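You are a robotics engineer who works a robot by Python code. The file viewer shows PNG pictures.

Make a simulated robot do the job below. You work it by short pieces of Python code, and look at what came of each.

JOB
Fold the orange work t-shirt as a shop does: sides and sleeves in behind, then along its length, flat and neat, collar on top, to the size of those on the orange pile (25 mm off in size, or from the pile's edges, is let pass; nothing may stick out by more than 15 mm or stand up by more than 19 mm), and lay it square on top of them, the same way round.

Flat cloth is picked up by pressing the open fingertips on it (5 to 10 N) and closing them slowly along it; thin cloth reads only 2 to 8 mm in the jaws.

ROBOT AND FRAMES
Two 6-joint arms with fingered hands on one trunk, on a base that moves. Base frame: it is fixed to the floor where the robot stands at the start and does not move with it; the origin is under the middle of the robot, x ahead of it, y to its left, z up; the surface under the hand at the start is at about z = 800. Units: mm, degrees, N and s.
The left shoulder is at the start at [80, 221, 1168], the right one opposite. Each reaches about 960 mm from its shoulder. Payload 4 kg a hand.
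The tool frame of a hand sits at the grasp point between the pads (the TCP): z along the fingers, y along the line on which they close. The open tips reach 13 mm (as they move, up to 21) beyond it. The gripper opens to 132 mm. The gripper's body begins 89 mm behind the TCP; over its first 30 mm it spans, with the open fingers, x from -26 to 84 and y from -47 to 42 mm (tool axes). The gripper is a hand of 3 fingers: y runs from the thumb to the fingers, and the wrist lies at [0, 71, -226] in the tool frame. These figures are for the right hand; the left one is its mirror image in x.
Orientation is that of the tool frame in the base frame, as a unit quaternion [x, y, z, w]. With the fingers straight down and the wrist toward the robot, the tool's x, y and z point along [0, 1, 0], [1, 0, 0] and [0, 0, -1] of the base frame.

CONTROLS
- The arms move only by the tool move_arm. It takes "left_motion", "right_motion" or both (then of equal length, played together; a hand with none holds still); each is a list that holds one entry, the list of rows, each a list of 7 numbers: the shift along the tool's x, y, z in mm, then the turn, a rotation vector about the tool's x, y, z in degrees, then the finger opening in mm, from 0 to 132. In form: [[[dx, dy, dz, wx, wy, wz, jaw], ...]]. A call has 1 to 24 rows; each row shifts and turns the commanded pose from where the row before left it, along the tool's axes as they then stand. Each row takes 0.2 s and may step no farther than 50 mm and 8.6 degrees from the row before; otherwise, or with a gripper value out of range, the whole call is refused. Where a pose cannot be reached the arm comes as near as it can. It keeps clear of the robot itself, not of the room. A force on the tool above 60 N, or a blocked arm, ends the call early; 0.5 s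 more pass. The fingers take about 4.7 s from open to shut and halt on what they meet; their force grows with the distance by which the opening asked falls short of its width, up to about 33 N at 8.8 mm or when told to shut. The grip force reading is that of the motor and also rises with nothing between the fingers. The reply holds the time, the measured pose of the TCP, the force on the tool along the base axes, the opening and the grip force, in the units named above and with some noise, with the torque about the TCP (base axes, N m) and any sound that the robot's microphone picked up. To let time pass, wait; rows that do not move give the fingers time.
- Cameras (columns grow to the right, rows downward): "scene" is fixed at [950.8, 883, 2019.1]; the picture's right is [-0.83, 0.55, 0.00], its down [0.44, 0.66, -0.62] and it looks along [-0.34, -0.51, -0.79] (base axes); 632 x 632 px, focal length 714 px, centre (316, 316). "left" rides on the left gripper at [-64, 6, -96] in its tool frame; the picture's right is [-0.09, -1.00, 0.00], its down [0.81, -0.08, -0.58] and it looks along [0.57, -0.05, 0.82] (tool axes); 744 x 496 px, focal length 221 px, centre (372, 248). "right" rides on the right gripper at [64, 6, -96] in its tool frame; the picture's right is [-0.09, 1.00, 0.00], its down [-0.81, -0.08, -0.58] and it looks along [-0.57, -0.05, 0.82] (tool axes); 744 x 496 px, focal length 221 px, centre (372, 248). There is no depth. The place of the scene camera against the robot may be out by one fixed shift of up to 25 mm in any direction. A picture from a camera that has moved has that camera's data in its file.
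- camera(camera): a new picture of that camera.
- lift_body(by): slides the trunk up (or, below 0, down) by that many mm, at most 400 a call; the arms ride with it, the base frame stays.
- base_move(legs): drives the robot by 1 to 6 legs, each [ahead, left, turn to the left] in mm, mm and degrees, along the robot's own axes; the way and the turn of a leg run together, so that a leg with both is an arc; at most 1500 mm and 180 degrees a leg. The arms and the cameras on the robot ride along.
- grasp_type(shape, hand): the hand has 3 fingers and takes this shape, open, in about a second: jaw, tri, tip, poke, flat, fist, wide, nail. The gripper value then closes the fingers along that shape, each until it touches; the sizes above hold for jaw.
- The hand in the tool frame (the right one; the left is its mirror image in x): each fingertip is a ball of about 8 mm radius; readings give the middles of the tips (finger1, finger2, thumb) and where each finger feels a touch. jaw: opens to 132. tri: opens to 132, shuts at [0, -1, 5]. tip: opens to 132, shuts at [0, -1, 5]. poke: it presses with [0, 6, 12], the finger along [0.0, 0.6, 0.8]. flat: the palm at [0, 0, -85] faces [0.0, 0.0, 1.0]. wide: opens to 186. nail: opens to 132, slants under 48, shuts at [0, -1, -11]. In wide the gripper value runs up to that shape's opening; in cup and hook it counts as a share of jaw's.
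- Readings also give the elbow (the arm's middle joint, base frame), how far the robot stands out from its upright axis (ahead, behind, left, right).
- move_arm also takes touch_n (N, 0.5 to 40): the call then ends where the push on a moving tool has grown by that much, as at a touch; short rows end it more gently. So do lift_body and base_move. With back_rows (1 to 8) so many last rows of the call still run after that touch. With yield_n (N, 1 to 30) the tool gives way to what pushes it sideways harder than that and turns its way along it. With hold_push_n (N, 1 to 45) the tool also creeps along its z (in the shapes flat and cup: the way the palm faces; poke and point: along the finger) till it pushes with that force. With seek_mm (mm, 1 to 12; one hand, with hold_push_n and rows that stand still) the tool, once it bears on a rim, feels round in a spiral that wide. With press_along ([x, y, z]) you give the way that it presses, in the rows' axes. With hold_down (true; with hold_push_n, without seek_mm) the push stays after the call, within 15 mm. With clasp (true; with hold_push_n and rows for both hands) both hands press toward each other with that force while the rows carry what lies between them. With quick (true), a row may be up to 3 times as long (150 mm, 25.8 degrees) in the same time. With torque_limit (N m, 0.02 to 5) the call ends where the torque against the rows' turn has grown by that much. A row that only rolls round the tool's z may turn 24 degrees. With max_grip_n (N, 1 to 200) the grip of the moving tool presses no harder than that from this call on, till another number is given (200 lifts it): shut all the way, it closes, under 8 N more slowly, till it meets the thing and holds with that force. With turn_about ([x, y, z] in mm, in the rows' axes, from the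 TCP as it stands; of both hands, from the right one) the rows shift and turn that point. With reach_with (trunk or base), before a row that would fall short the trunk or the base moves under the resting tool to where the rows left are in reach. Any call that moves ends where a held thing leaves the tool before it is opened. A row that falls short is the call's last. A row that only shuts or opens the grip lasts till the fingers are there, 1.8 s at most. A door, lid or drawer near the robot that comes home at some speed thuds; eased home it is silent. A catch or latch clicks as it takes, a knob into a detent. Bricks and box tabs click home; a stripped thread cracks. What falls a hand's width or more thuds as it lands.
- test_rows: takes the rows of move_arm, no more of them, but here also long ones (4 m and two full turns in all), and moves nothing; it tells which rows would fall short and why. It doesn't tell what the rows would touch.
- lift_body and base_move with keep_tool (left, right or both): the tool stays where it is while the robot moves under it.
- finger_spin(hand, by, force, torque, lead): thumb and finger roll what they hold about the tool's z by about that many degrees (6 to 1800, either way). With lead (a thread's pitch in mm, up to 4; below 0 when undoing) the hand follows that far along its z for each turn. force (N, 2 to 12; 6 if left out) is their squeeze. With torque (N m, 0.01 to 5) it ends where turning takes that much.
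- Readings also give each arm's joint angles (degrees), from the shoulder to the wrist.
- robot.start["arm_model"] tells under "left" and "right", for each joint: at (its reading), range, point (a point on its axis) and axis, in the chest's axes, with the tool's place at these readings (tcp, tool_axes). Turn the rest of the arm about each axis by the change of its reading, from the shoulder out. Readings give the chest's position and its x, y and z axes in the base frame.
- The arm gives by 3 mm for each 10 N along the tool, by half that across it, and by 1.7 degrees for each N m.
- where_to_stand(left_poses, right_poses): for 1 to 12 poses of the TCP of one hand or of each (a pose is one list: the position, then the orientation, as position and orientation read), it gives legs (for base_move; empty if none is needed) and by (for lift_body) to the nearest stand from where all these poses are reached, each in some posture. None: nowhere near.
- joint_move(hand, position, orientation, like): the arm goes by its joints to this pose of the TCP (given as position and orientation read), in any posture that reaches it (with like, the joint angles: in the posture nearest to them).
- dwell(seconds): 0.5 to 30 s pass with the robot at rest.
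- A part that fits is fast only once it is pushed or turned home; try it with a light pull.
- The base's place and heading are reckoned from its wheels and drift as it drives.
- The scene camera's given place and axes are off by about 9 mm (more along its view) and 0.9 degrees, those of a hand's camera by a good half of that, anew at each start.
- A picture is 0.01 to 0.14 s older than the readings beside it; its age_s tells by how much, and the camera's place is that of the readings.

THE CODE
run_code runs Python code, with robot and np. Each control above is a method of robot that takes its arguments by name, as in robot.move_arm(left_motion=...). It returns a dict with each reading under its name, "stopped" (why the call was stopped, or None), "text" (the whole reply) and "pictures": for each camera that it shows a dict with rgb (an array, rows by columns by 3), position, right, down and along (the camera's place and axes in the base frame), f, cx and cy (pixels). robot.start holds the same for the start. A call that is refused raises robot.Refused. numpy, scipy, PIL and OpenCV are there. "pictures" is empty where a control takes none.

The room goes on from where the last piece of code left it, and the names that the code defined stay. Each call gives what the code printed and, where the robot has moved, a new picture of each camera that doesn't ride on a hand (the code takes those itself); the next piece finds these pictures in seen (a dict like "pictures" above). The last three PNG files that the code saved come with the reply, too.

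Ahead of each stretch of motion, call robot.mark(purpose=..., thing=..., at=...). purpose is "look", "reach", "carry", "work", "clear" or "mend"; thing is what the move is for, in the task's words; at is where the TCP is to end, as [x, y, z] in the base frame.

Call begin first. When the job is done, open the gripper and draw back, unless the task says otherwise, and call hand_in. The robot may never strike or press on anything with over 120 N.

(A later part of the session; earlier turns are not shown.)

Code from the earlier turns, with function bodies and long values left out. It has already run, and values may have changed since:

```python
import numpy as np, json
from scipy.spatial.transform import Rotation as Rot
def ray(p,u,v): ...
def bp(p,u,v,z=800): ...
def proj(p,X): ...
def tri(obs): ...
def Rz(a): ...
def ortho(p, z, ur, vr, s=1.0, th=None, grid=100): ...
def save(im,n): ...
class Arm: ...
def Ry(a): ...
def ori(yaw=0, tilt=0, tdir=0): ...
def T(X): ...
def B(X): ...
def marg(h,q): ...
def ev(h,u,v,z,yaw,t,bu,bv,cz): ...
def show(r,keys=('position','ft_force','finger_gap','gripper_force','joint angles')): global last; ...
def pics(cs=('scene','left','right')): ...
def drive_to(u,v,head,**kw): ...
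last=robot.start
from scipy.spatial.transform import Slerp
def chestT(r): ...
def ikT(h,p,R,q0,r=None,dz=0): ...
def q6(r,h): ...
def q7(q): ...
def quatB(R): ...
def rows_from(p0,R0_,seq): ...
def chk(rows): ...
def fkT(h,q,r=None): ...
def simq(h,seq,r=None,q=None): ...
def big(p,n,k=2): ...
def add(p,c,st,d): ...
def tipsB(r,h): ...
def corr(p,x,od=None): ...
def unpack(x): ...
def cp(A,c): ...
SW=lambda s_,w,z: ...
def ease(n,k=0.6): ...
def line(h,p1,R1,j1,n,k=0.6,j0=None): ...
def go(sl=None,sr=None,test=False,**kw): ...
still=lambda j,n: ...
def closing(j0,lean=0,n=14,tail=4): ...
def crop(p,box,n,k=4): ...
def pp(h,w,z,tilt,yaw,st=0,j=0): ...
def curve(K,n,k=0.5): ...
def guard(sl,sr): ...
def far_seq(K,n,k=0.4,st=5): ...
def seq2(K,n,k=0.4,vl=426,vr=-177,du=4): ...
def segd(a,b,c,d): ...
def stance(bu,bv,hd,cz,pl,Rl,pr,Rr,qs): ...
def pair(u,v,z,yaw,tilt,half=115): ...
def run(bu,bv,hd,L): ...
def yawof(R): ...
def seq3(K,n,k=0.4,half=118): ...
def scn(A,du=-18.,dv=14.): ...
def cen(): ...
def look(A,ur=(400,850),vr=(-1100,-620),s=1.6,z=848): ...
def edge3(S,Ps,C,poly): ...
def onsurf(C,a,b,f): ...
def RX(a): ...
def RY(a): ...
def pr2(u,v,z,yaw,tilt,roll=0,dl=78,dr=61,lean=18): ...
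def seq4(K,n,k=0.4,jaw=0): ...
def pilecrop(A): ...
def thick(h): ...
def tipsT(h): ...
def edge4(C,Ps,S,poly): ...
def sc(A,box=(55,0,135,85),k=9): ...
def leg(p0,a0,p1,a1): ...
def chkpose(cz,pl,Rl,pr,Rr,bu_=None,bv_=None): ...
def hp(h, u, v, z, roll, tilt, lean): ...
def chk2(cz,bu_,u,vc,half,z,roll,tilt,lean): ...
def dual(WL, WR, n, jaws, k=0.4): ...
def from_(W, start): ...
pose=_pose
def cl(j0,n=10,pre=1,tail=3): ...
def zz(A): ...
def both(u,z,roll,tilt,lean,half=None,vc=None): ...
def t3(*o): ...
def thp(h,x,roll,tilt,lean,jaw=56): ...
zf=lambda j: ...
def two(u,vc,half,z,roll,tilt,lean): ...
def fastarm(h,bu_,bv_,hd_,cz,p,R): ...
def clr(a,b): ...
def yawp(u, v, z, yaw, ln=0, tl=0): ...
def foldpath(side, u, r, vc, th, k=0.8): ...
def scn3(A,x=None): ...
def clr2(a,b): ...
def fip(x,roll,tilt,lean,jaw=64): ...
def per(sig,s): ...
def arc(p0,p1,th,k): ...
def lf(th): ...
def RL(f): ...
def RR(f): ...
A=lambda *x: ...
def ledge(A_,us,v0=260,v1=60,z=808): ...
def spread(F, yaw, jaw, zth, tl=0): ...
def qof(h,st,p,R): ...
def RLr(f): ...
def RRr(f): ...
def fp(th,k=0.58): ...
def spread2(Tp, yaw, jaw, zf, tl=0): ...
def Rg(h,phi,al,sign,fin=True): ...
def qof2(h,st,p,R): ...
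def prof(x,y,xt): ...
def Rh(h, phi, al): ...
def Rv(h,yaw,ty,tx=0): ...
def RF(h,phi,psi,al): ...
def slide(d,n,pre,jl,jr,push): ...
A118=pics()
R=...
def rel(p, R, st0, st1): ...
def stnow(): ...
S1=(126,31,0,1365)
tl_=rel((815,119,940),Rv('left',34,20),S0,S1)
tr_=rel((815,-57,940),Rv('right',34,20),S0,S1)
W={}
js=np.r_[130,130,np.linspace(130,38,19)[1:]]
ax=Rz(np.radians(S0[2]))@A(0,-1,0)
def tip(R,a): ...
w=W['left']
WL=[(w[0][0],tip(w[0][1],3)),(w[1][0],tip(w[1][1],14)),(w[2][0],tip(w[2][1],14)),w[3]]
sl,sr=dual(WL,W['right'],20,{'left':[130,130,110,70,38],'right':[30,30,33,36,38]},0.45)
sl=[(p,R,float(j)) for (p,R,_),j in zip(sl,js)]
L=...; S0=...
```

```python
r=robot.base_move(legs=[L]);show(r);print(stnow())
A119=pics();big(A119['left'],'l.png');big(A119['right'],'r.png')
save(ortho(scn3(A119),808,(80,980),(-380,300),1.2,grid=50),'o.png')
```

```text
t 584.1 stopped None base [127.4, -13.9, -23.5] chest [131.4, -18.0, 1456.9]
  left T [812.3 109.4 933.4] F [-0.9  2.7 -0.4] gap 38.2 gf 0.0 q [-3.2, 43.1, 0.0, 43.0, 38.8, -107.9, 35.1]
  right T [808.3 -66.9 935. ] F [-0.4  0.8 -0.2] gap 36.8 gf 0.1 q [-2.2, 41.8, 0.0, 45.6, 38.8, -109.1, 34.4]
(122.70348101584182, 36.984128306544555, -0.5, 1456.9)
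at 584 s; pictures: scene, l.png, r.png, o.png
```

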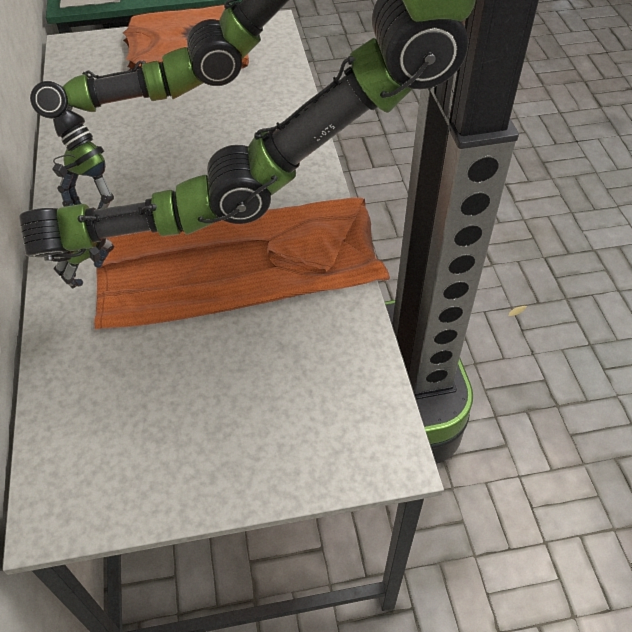

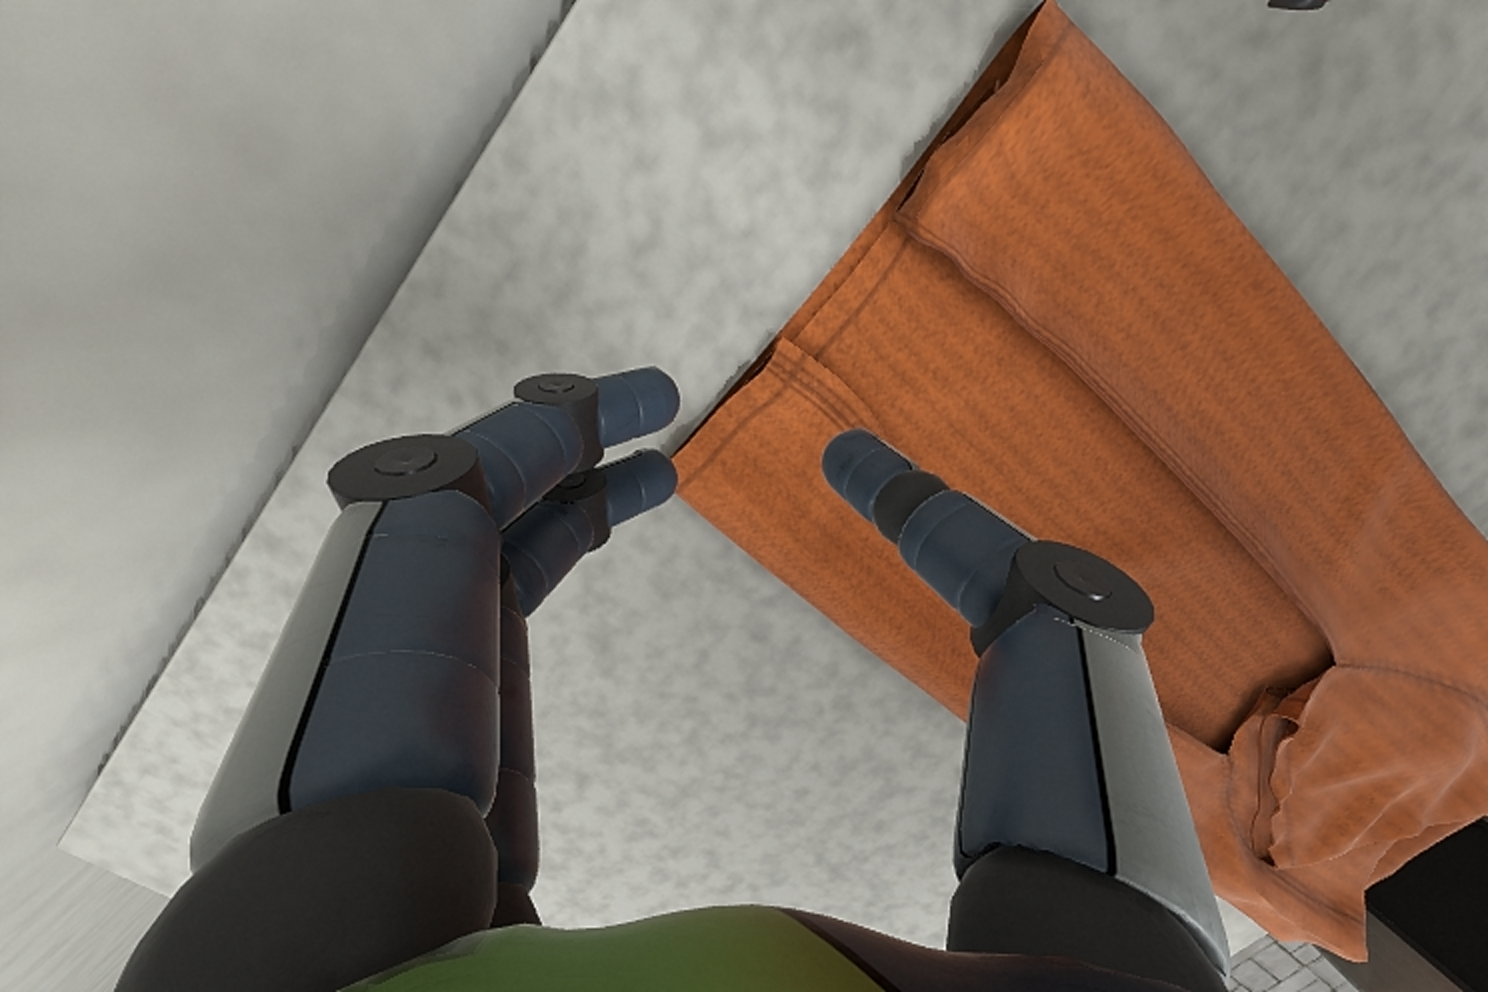

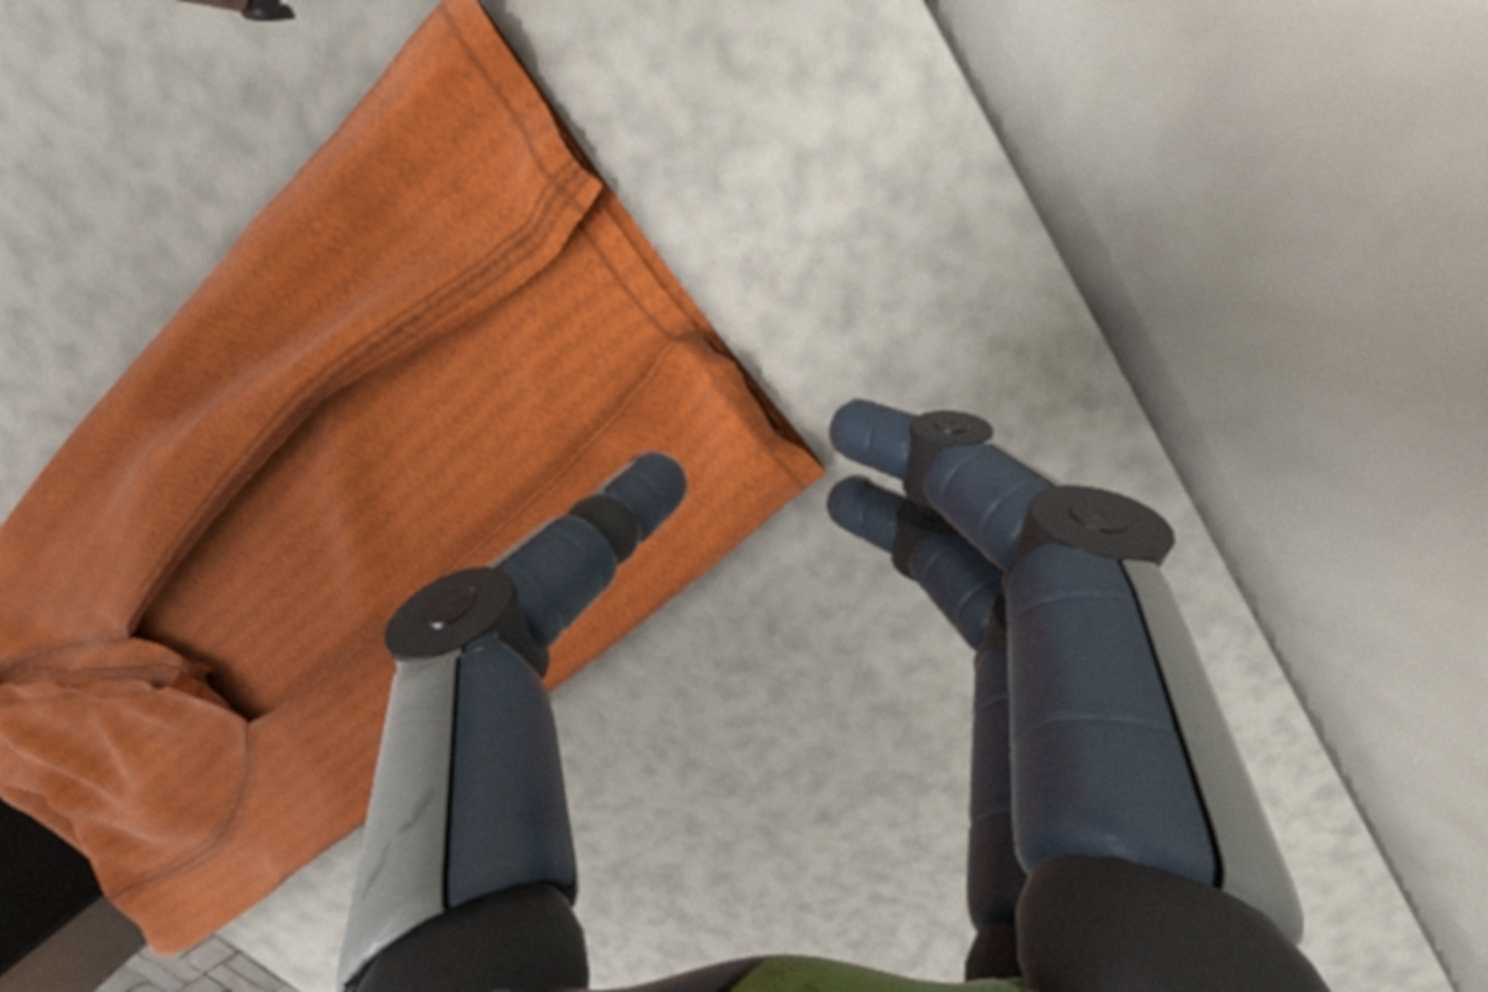

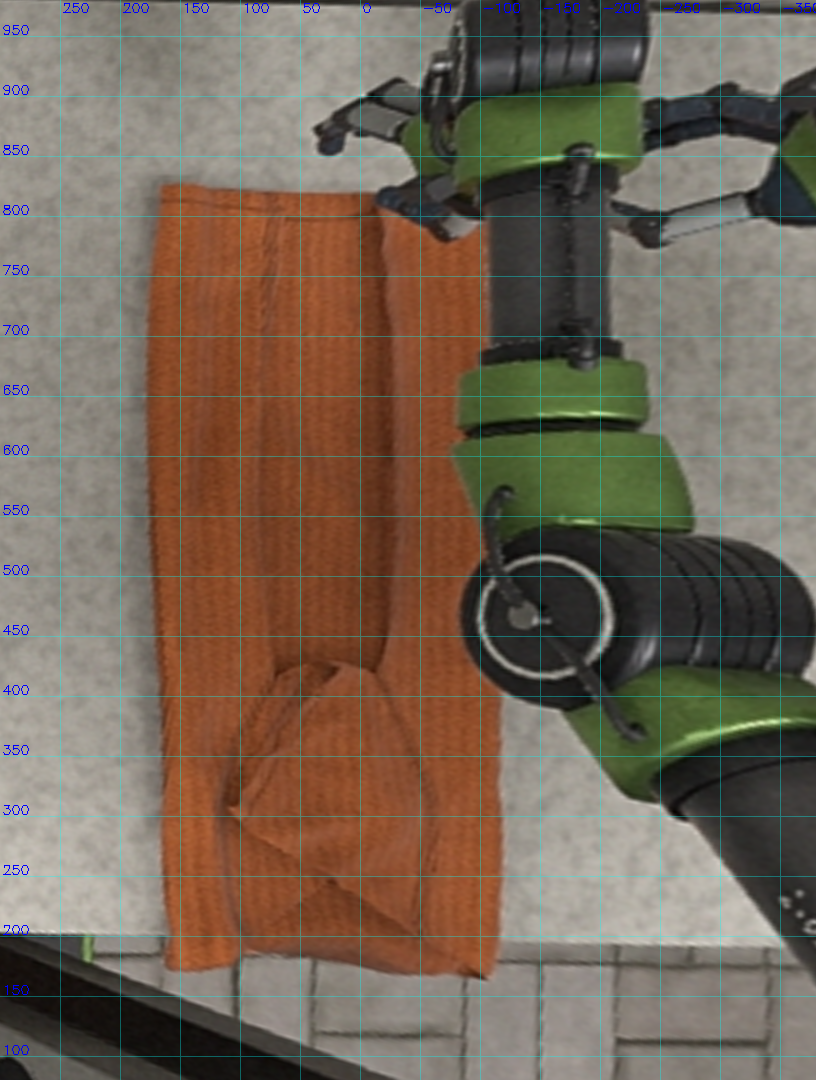

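```python
a=ortho(cp(A119,'left'),809,(640,880),(-160,220),3,grid=20);b=ortho(cp(A119,'right'),809,(640,880),(-160,220),3,grid=20)
save(a,'o.png');save(b,'o2.png')
save(ortho(scn3(A119),809,(640,880),(-160,220),3,grid=20),'o3.png')
CL,CR=cp(A119,'left'),cp(A119,'right')
print('left flap inner corner',t3((CL,781/2,336/2),(CR,604/2,186/2)))
print('armpit L',t3((CL,1227/2,754/2),(CR,131/2,636/2)),'armpit R',t3((CL,1335/2,662/2),(CR,249/2,722/2)))
```

```text
left flap inner corner (array([822.5,  68. , 811.6]), [array([-0.8, -0.8]), array([-0.9,  0.8])])
armpit L (array([415.8,  80.9, 814.1]), [array([-1. , -0.9]), array([-1.4,  0.7])]) armpit R (array([420.3,  -5.6, 813.3]), [array([-1. , -0.6]), array([-0.9,  0.6])])
at 584 s; pictures: o.png, o2.png, o3.png
```

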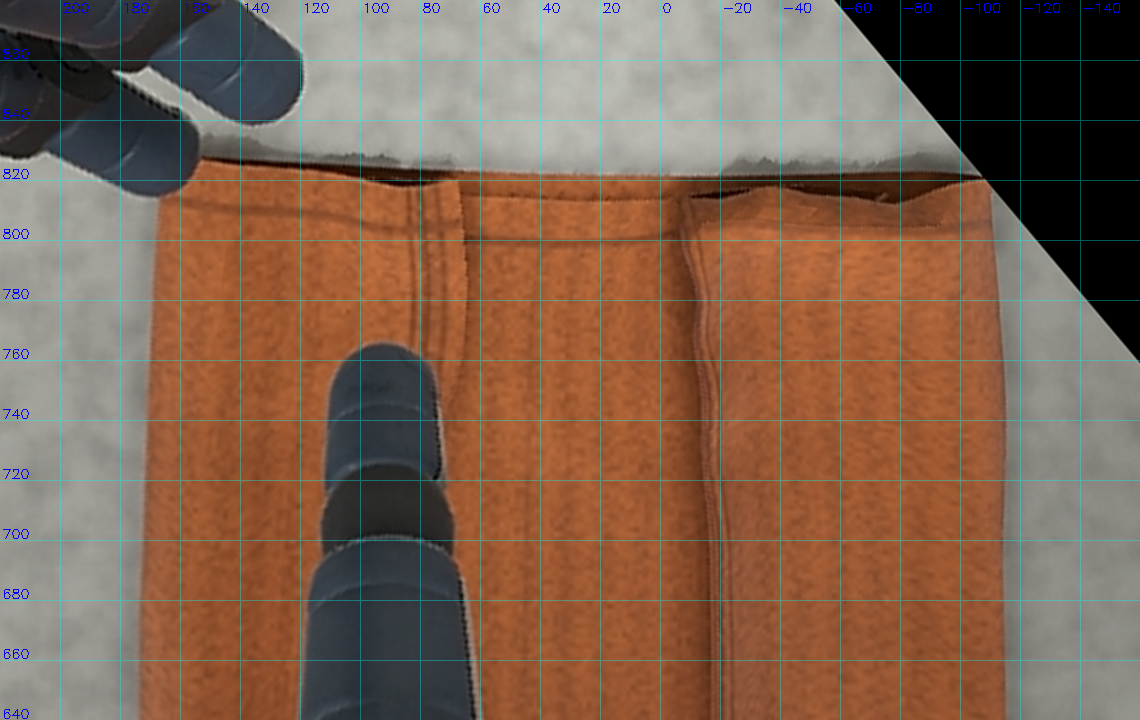

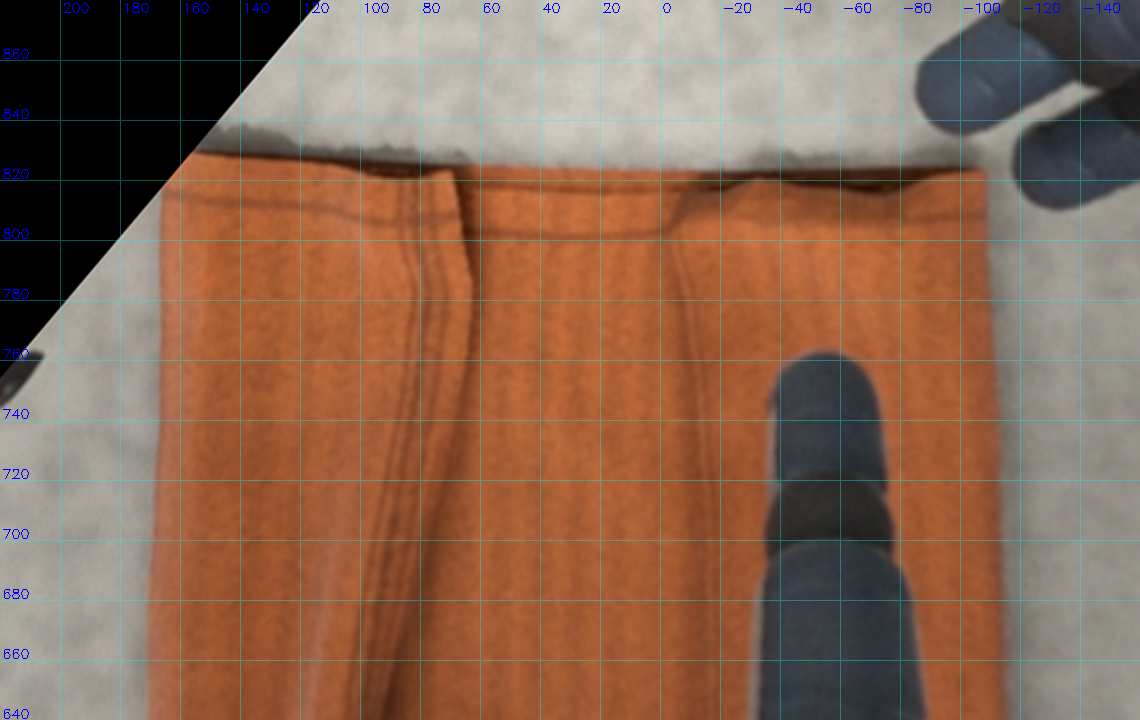

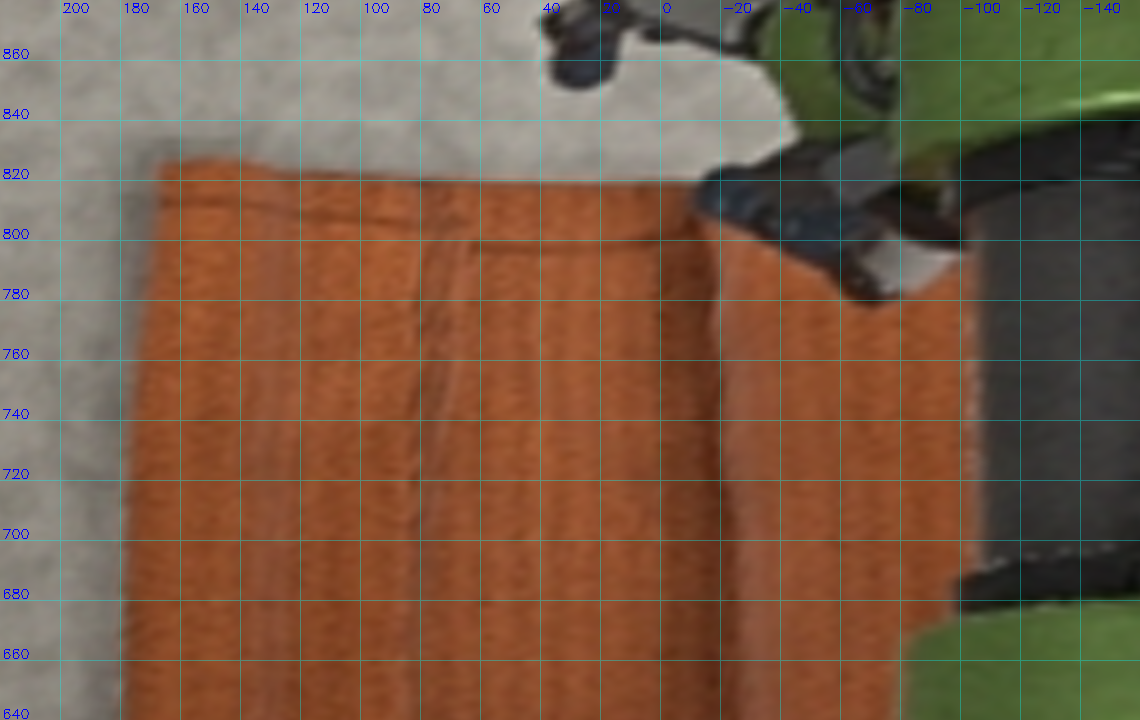

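```python
r=robot.lift_body(by=-90);show(r)
S=stnow()
tg={}
for h,Tp,j in(('left',A(800,111,819),38),('right',A(798,-53,819),37)):
    R=Rv(h,34,20,-2);tg[h]=(Tp-R@A(0,-j/2-8.5,4.2),R);print(h,tg[h][0].round(1),qof(h,S,*tg[h]),[(tg[h][0]+R@A(x,j/2+8.5,5)).round() for x in(12,-12)])
sl,sr=dual([tg['left']],[tg['right']],5,{'left':38,'right':37},0.6)
if guard(sl,sr): go(sl,sr)
print(tipsT('left'),tipsT('right'))
A120=pics();big(A120['left'],'l.png');big(A120['right'],'r.png')
```

```text
t 585.9 stopped None base [127.4, -13.9, -23.5] chest [131.3, -17.6, 1366.9]
  left T [811.6 109.8 843.7] F [-0.8  2.1 -0.7] gap 38.2 gf 0.1 q [-3.2, 43.0, 0.0, 43.3, 38.8, -108.0, 35.3]
  right T [808.5 -66.4 845.3] F [-0.3 -0.  -0.5] gap 36.8 gf 0.1 q [-2.2, 41.8, 0.0, 45.6, 38.8, -109.1, 34.4]
left [822.3 127.4 822. ] (6, [-1.0, 56.0, 12.0, 37.0, -96.0, 23.0]) [array([840., 150., 812.]), array([852., 132., 821.])]
right [819.9 -69.1 822.1] (5, [-1.0, 57.0, 12.0, 36.0, -97.0, 22.0]) [array([850., -73., 821.]), array([837., -92., 812.])]
t 587.6 stopped None base [127.4, -13.9, -23.5] chest [131.8, -17.8, 1368.0]
  left T [825.4 127.1 820.8] F [-1.2  2.5 -0.6] gap 38.2 gf 0.0 q [-1.1, 54.2, 0.0, 17.0, 37.2, -98.1, 24.4]
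  right T [821.3 -69.3 821.3] F [-0.8  0.5  0.3] gap 37.0 gf 0.1 q [-1.6, 57.1, 0.0, 11.1, 36.6, -96.2, 21.9]
[array([855.4, 131.1, 818.7]), array([842.8, 149.5, 811.7]), array([803.1, 110.5, 818. ])] [array([851.4, -73.8, 819.3]), array([837.9, -92.6, 811.9]), array([798.3, -53. , 818.6])]
at 588 s; pictures: scene, l.png, r.png
```

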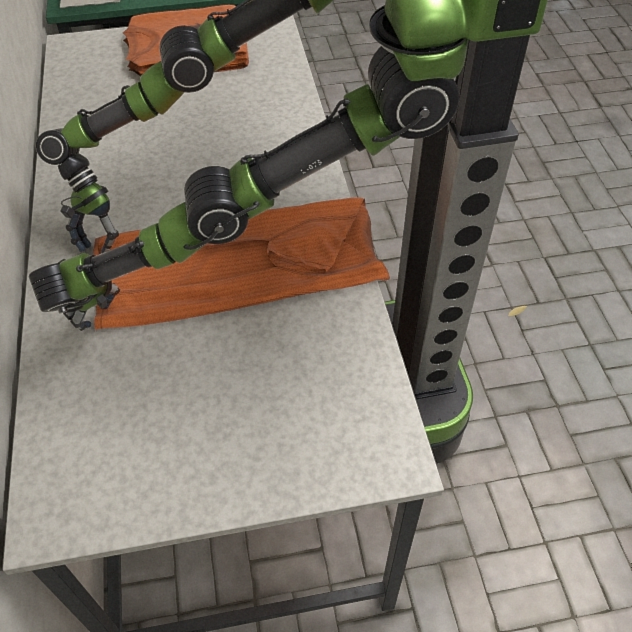

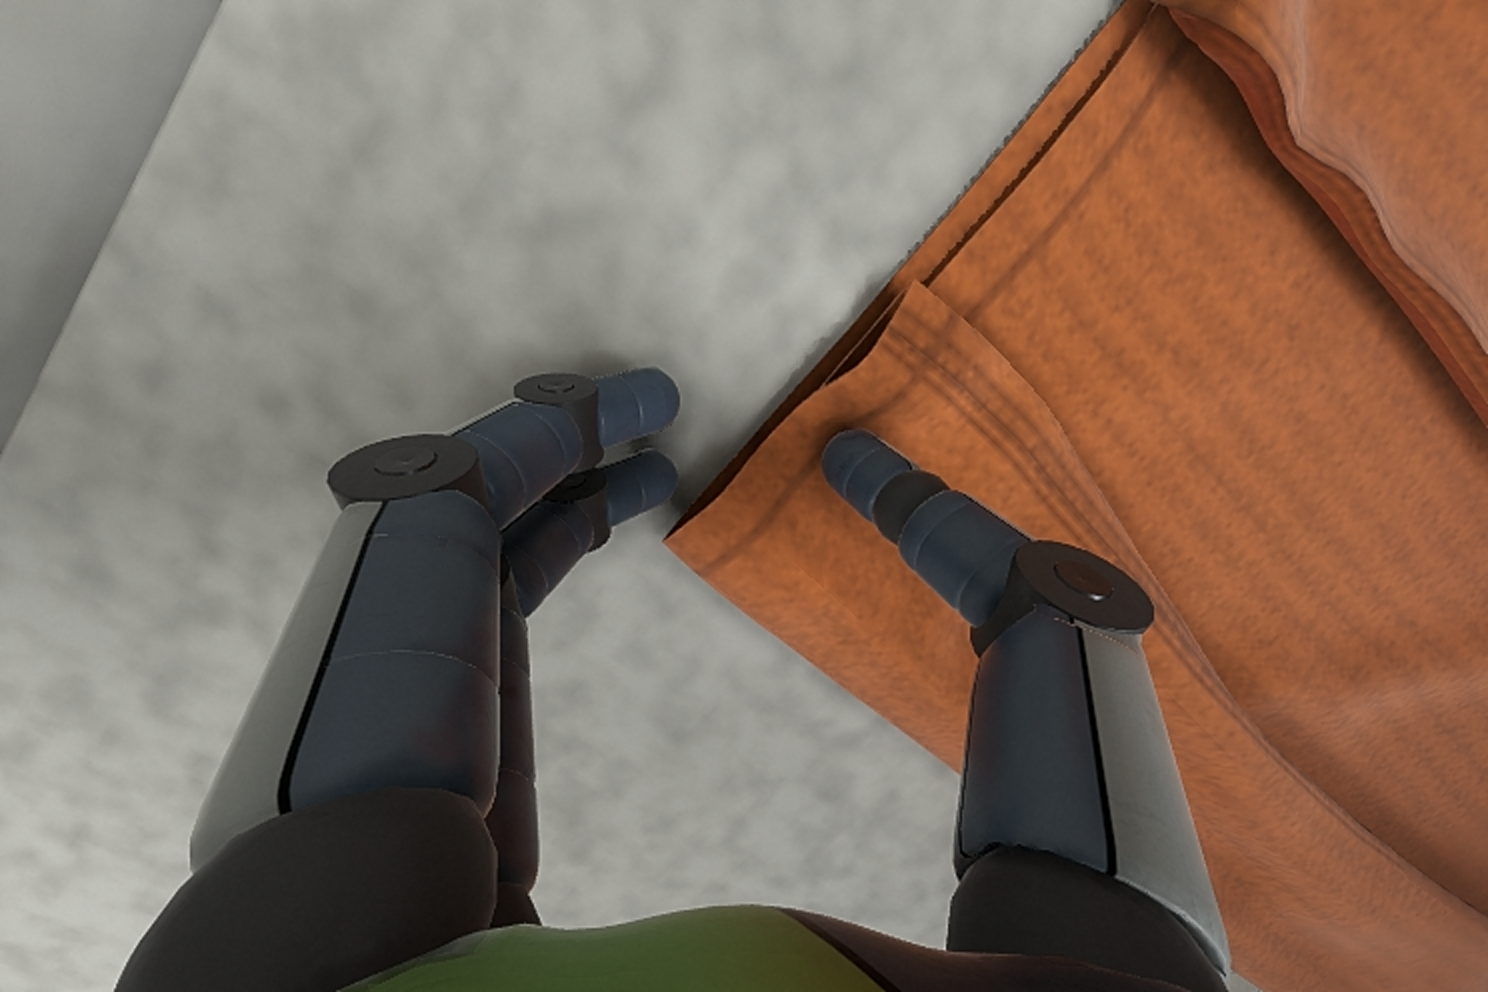

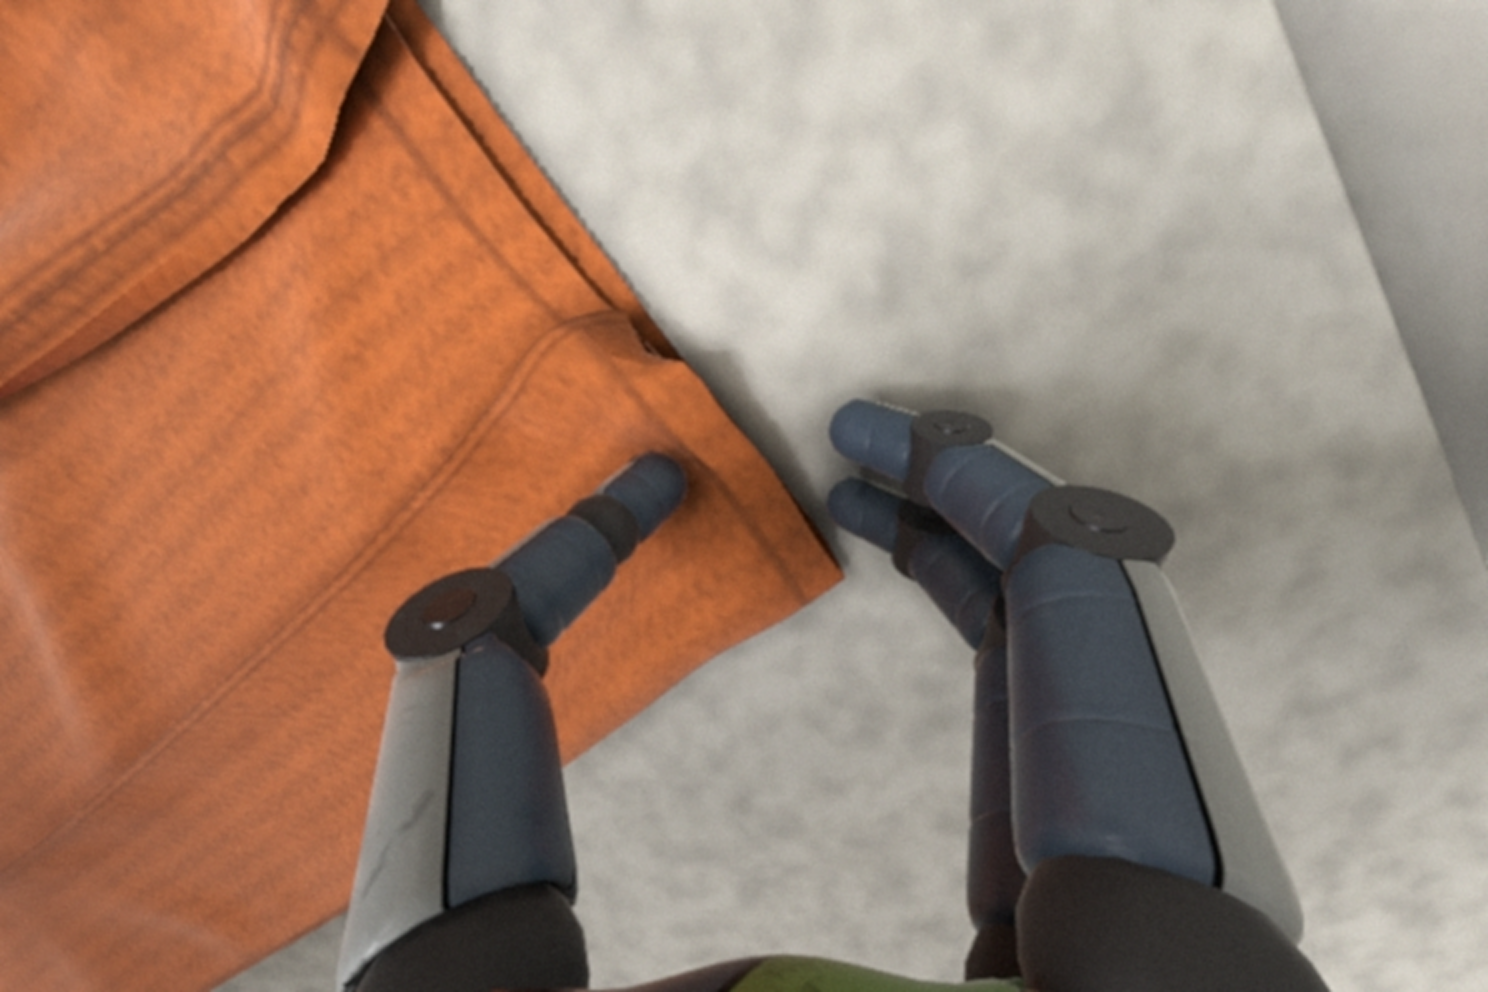

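```python
def cls(j0,n=10,pre=3,tail=4,f=0.45):
    js=np.linspace(j0,0,n+1)[1:]
    return [[[0,0,0,0,0,0,float(j0)]]*pre+[[0,-f*j0/n,0,0,0,0,float(j)] for j in js]+[[0,0,0,0,0,0,0]]*tail]
robot.mark(purpose='work',thing='hem of the t-shirt',at=[float(x) for x in B([810,117,815])])
r=robot.move_arm(left_motion=cls(38),right_motion=cls(37),hold_push_n=6);show(r)
print(thick('left'),thick('right'));print(tipsT('left'),tipsT('right'))
A121=pics();big(A121['left'],'l.png');big(A121['right'],'r.png')
```

```text
t 588.5 stopped None base [127.4, -13.9, -23.5] chest [131.2, -17.5, 1368.1]
  left T [825.6 127.1 819.5] F [-1.2  2.4  2.7] gap 38.4 gf 0.1 q [-1.2, 55.5, 0.0, 14.0, 36.9, -96.6, 23.4]
  right T [820.8 -69.  821. ] F [0.2 0.5 2.5] gap 37.1 gf 0.2 q [-1.7, 57.5, 0.0, 10.2, 36.5, -95.7, 21.5]
[(np.float64(-12.0), 40.2), (np.float64(11.4), 40.0)] [(np.float64(11.7), 41.0), (np.float64(-12.5), 40.4)]
[array([855.6, 131. , 817.5]), array([843.1, 149.6, 810.6]), array([803.3, 110.6, 816.5])] [array([850.9, -73.4, 819. ]), array([837.5, -92.2, 811.6]), array([797.7, -52.7, 818.3])]
at 589 s; pictures: scene, l.png, r.png
```

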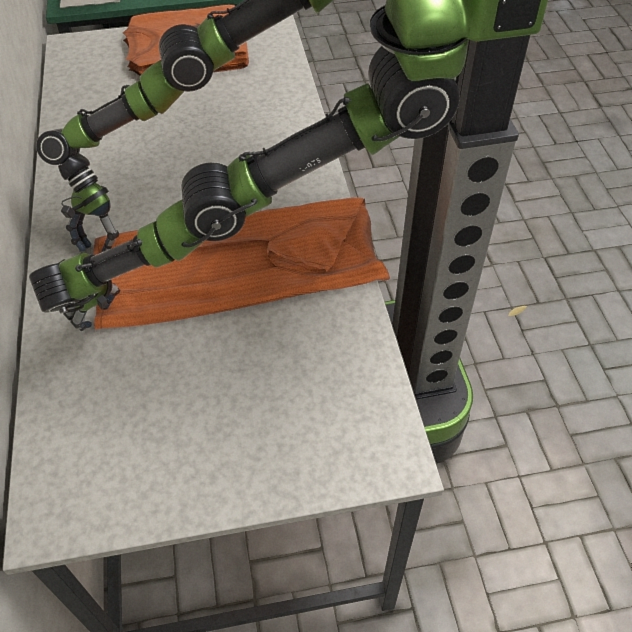

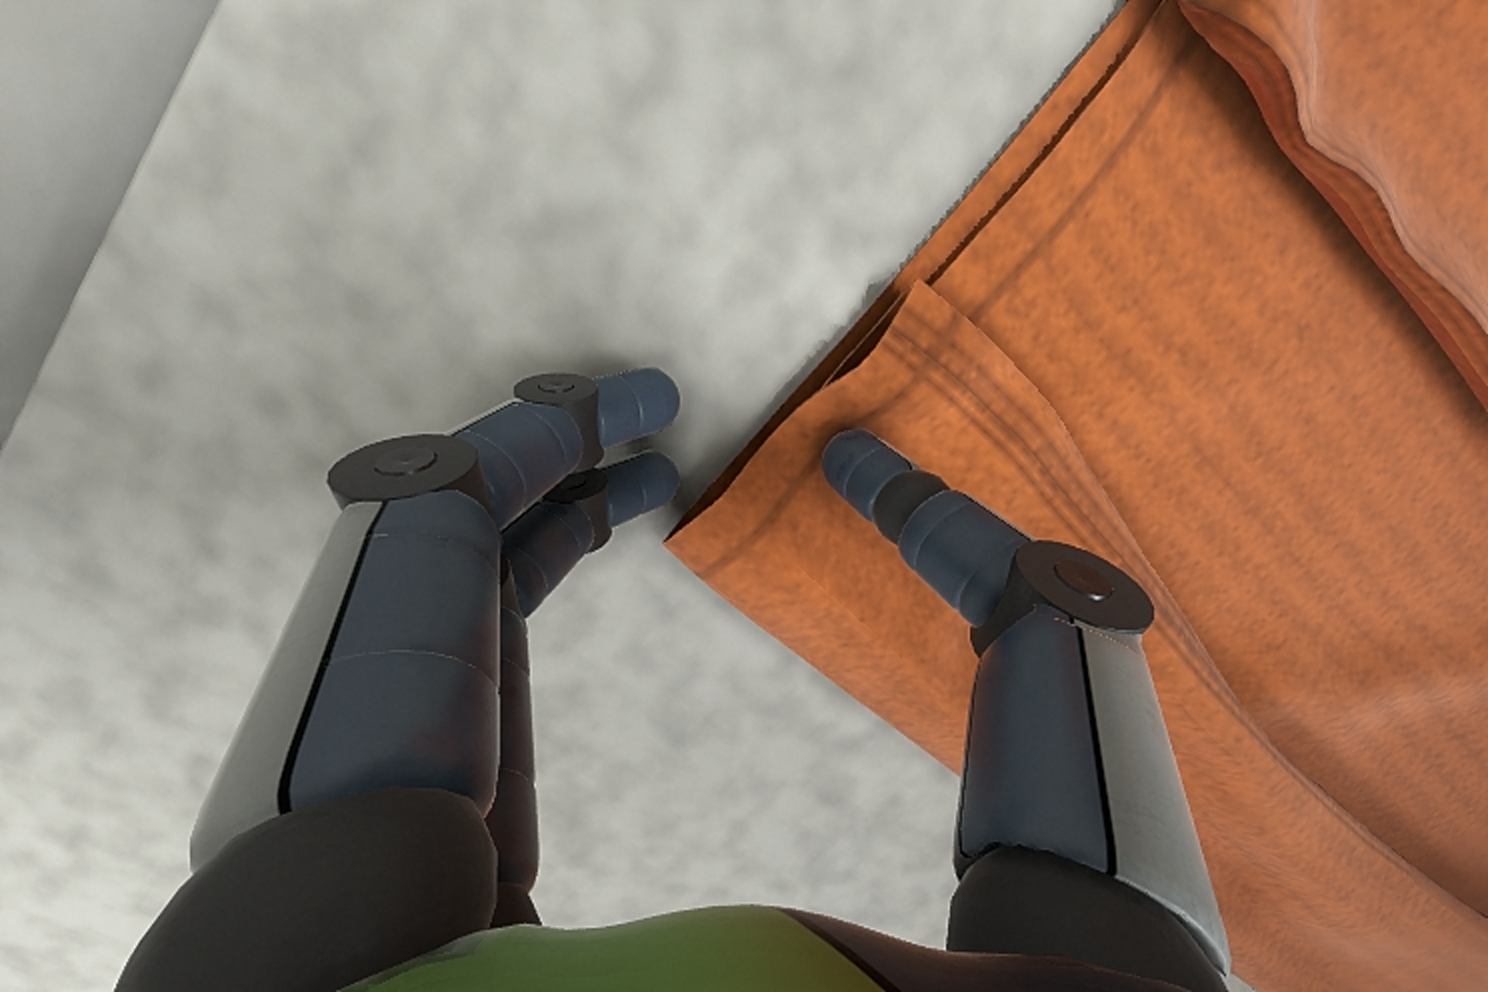

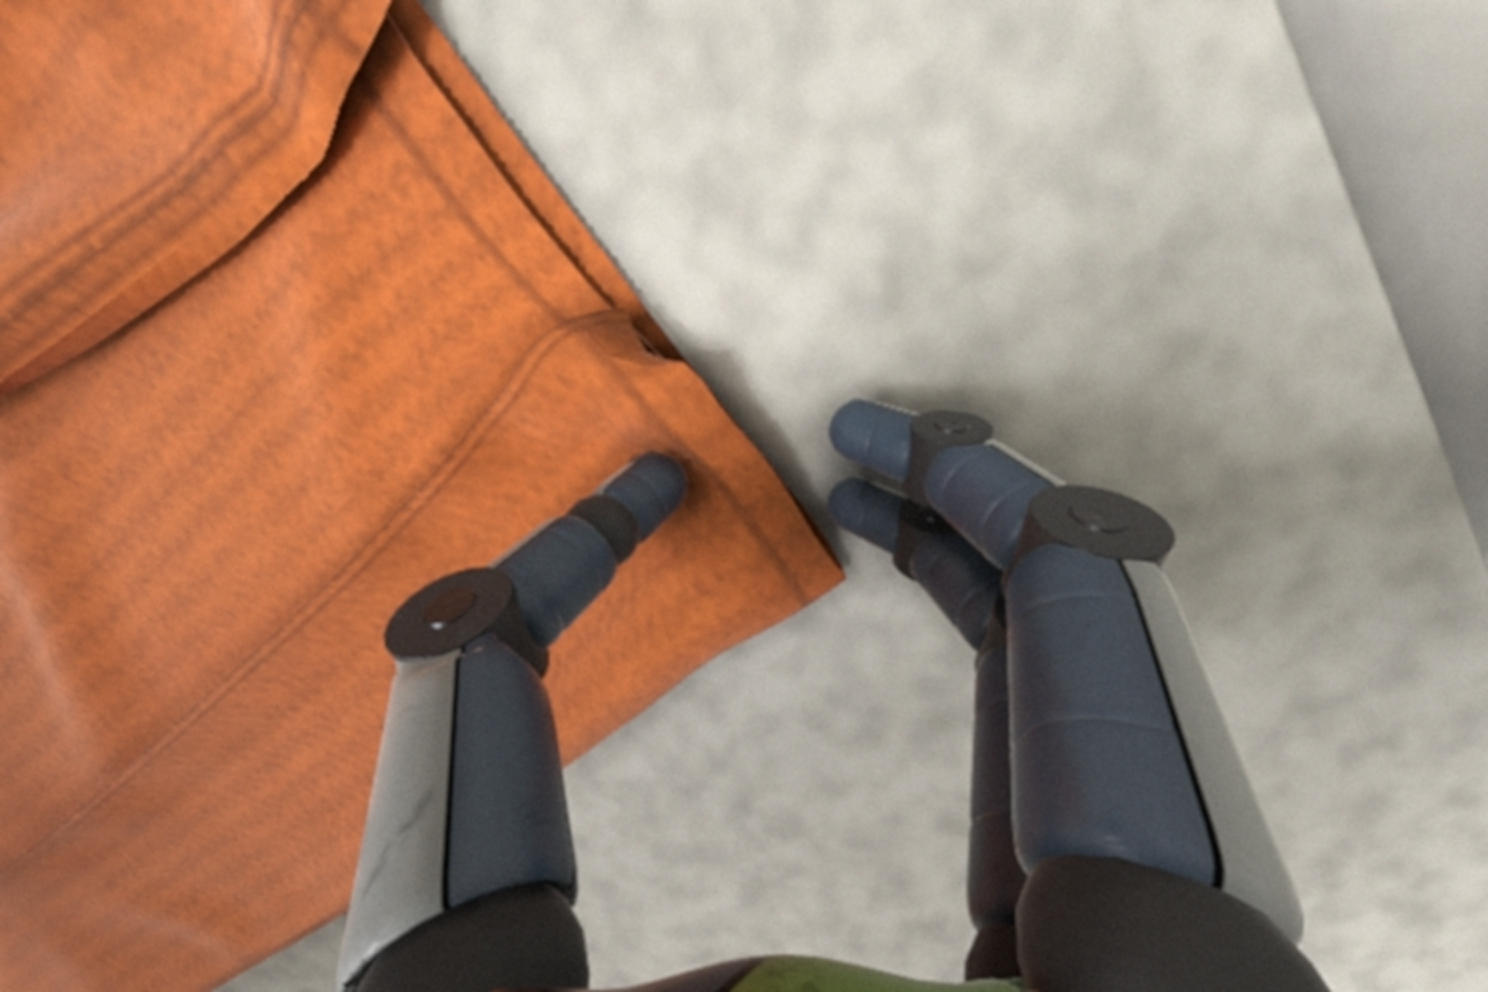

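```python
print(r['text'][:600]);print([k for k in r.keys()])
print(r['text'][-700:])
```

```text
time: 588.5
left_position: [809.6, -205.6, 819.5]
left_orientation: [0.629, 0.758, -0.121, 0.125]
left_ft_force: [-0.2, 2.7, 2.7]
left_wrist_torque: [-0.21, -0.11, 0.12]
left_finger_gap: 38.4
left_gripper_force: 0.1
left_shape: jaw
left_fingertips: [[-12.0, 27.3, 5.7], [11.4, 27.2, 4.6], [-0.2, -27.6, 4.0]]
left_touch: [-, [15.6, 26.5, 14.7], -]
left_joint angles: [-1.2, 55.5, 0.0, 14.0, 36.9, -96.6, 23.4]
left_elbow: [589.0, 15.0, 1187.0]
left hand out of reach, approached as far as the arm can: row 2 (row 2: the arm is stretched; short by 0.0 mm and 0.0 degrees)
right_position: [728.6, -384.
['stopped', 'text', 'time', 'left_position', 'left_orientation', 'left_ft_force', 'left_wrist_torque', 'left_finger_gap', 'left_gripper_force', 'left_shape', 'left_fingertips', 'left_touch', 'left_joint angles', 'left_elbow', 'left hand out of reach, approached as far as the arm can', 'right_position', 'right_orientation', 'right_ft_force', 'right_wrist_torque', 'right_finger_gap', 'right_gripper_force', 'right_shape', 'right_fingertips', 'right_touch', 'right_joint angles', 'right_elbow', 'right hand out of reach, approached as far as the arm can', "left joints allow a turn about the tool's z of", "right joints allow a turn about the tool's z of", 'trunk travel left (down, up)', 'robot x, y, heading', 'stands out', 'chest position', 'chest axes', 'pictures']
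27.6, 5.6], [-12.5, 27.0, 4.6], [-0.4, -28.1, 3.6]]
right_touch: [-, [-15.9, 27.2, 15.3], -]
right_joint angles: [-1.7, 57.5, 0.0, 10.2, 36.5, -95.7, 21.5]
right_elbow: [423.0, -376.0, 1199.0]
right hand out of reach, approached as far as the arm can: row 2 (row 2: the arm is stretched; short by 0.0 mm and 0.0 degrees)
left joints allow a turn about the tool's z of: [0.0, -130.0]
right joints allow a turn about the tool's z of: [10.0, 0.0]
trunk travel left (down, up): [-620.0, 220.0]
robot x, y, heading: [127.4, -13.9, -23.5]
stands out: [780.0, 290.0, 290.0, 300.0]
chest position: [131.2, -17.5, 1368.1]
chest axes: [[0.9155, -0.4023, -0.0035], [0.4023, 0.9155, 0.0], [0.0032, -0.0014, 1.0]]
at 589 s; pictures: none, as the robot has not moved
```

```python
r=robot.lift_body(by=-18,keep_tool='both');show(r)
r=robot.move_arm(left_motion=cls(38),right_motion=cls(37),hold_push_n=6);show(r)
print([k for k in r if 'reach' in k])
print(thick('left'),thick('right'));print(tipsT('left'),tipsT('right'))
A121=pics();big(A121['left'],'l.png');big(A121['right'],'r.png')
```

```text
t 589.4 stopped None base [127.4, -13.9, -23.5] chest [131.2, -17.4, 1367.4]
  left T [825.5 127.2 819.7] F [-1.3  2.5  3.6] gap 38.1 gf 0.0 q [-1.2, 54.9, 0.0, 15.5, 37.0, -97.3, 24.0]
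  right T [820.7 -69.1 820.8] F [0.3 0.5 3.1] gap 37.1 gf 0.0 q [-1.7, 58.7, 0.0, 7.7, 36.4, -94.6, 20.8]
t 590.7 stopped None base [127.4, -13.9, -23.5] chest [130.9, -17.3, 1367.4]
  left T [825.5 127.  819.7] F [-1.9  3.1  3.7] gap 38.1 gf 0.1 q [-1.2, 55.6, 0.0, 14.1, 36.9, -96.7, 23.6]
  right T [820.1 -68.7 820.4] F [ 0.8 -0.5  4.7] gap 37.1 gf 0.1 q [-1.7, 60.0, 0.0, 4.7, 36.3, -93.1, 19.8]
['right hand out of reach, approached as far as the arm can']
[(np.float64(-12.0), 40.2), (np.float64(11.8), 40.3)] [(np.float64(11.7), 41.0), (np.float64(-12.6), 40.1)]
[array([855.5, 131. , 817.7]), array([843.1, 149.7, 810. ]), array([803.2, 110.5, 816.7])] [array([850.2, -73.2, 818.5]), array([836.4, -92.1, 811.6]), array([797. , -52.5, 817.5])]
at 591 s; pictures: scene, l.png, r.png
```

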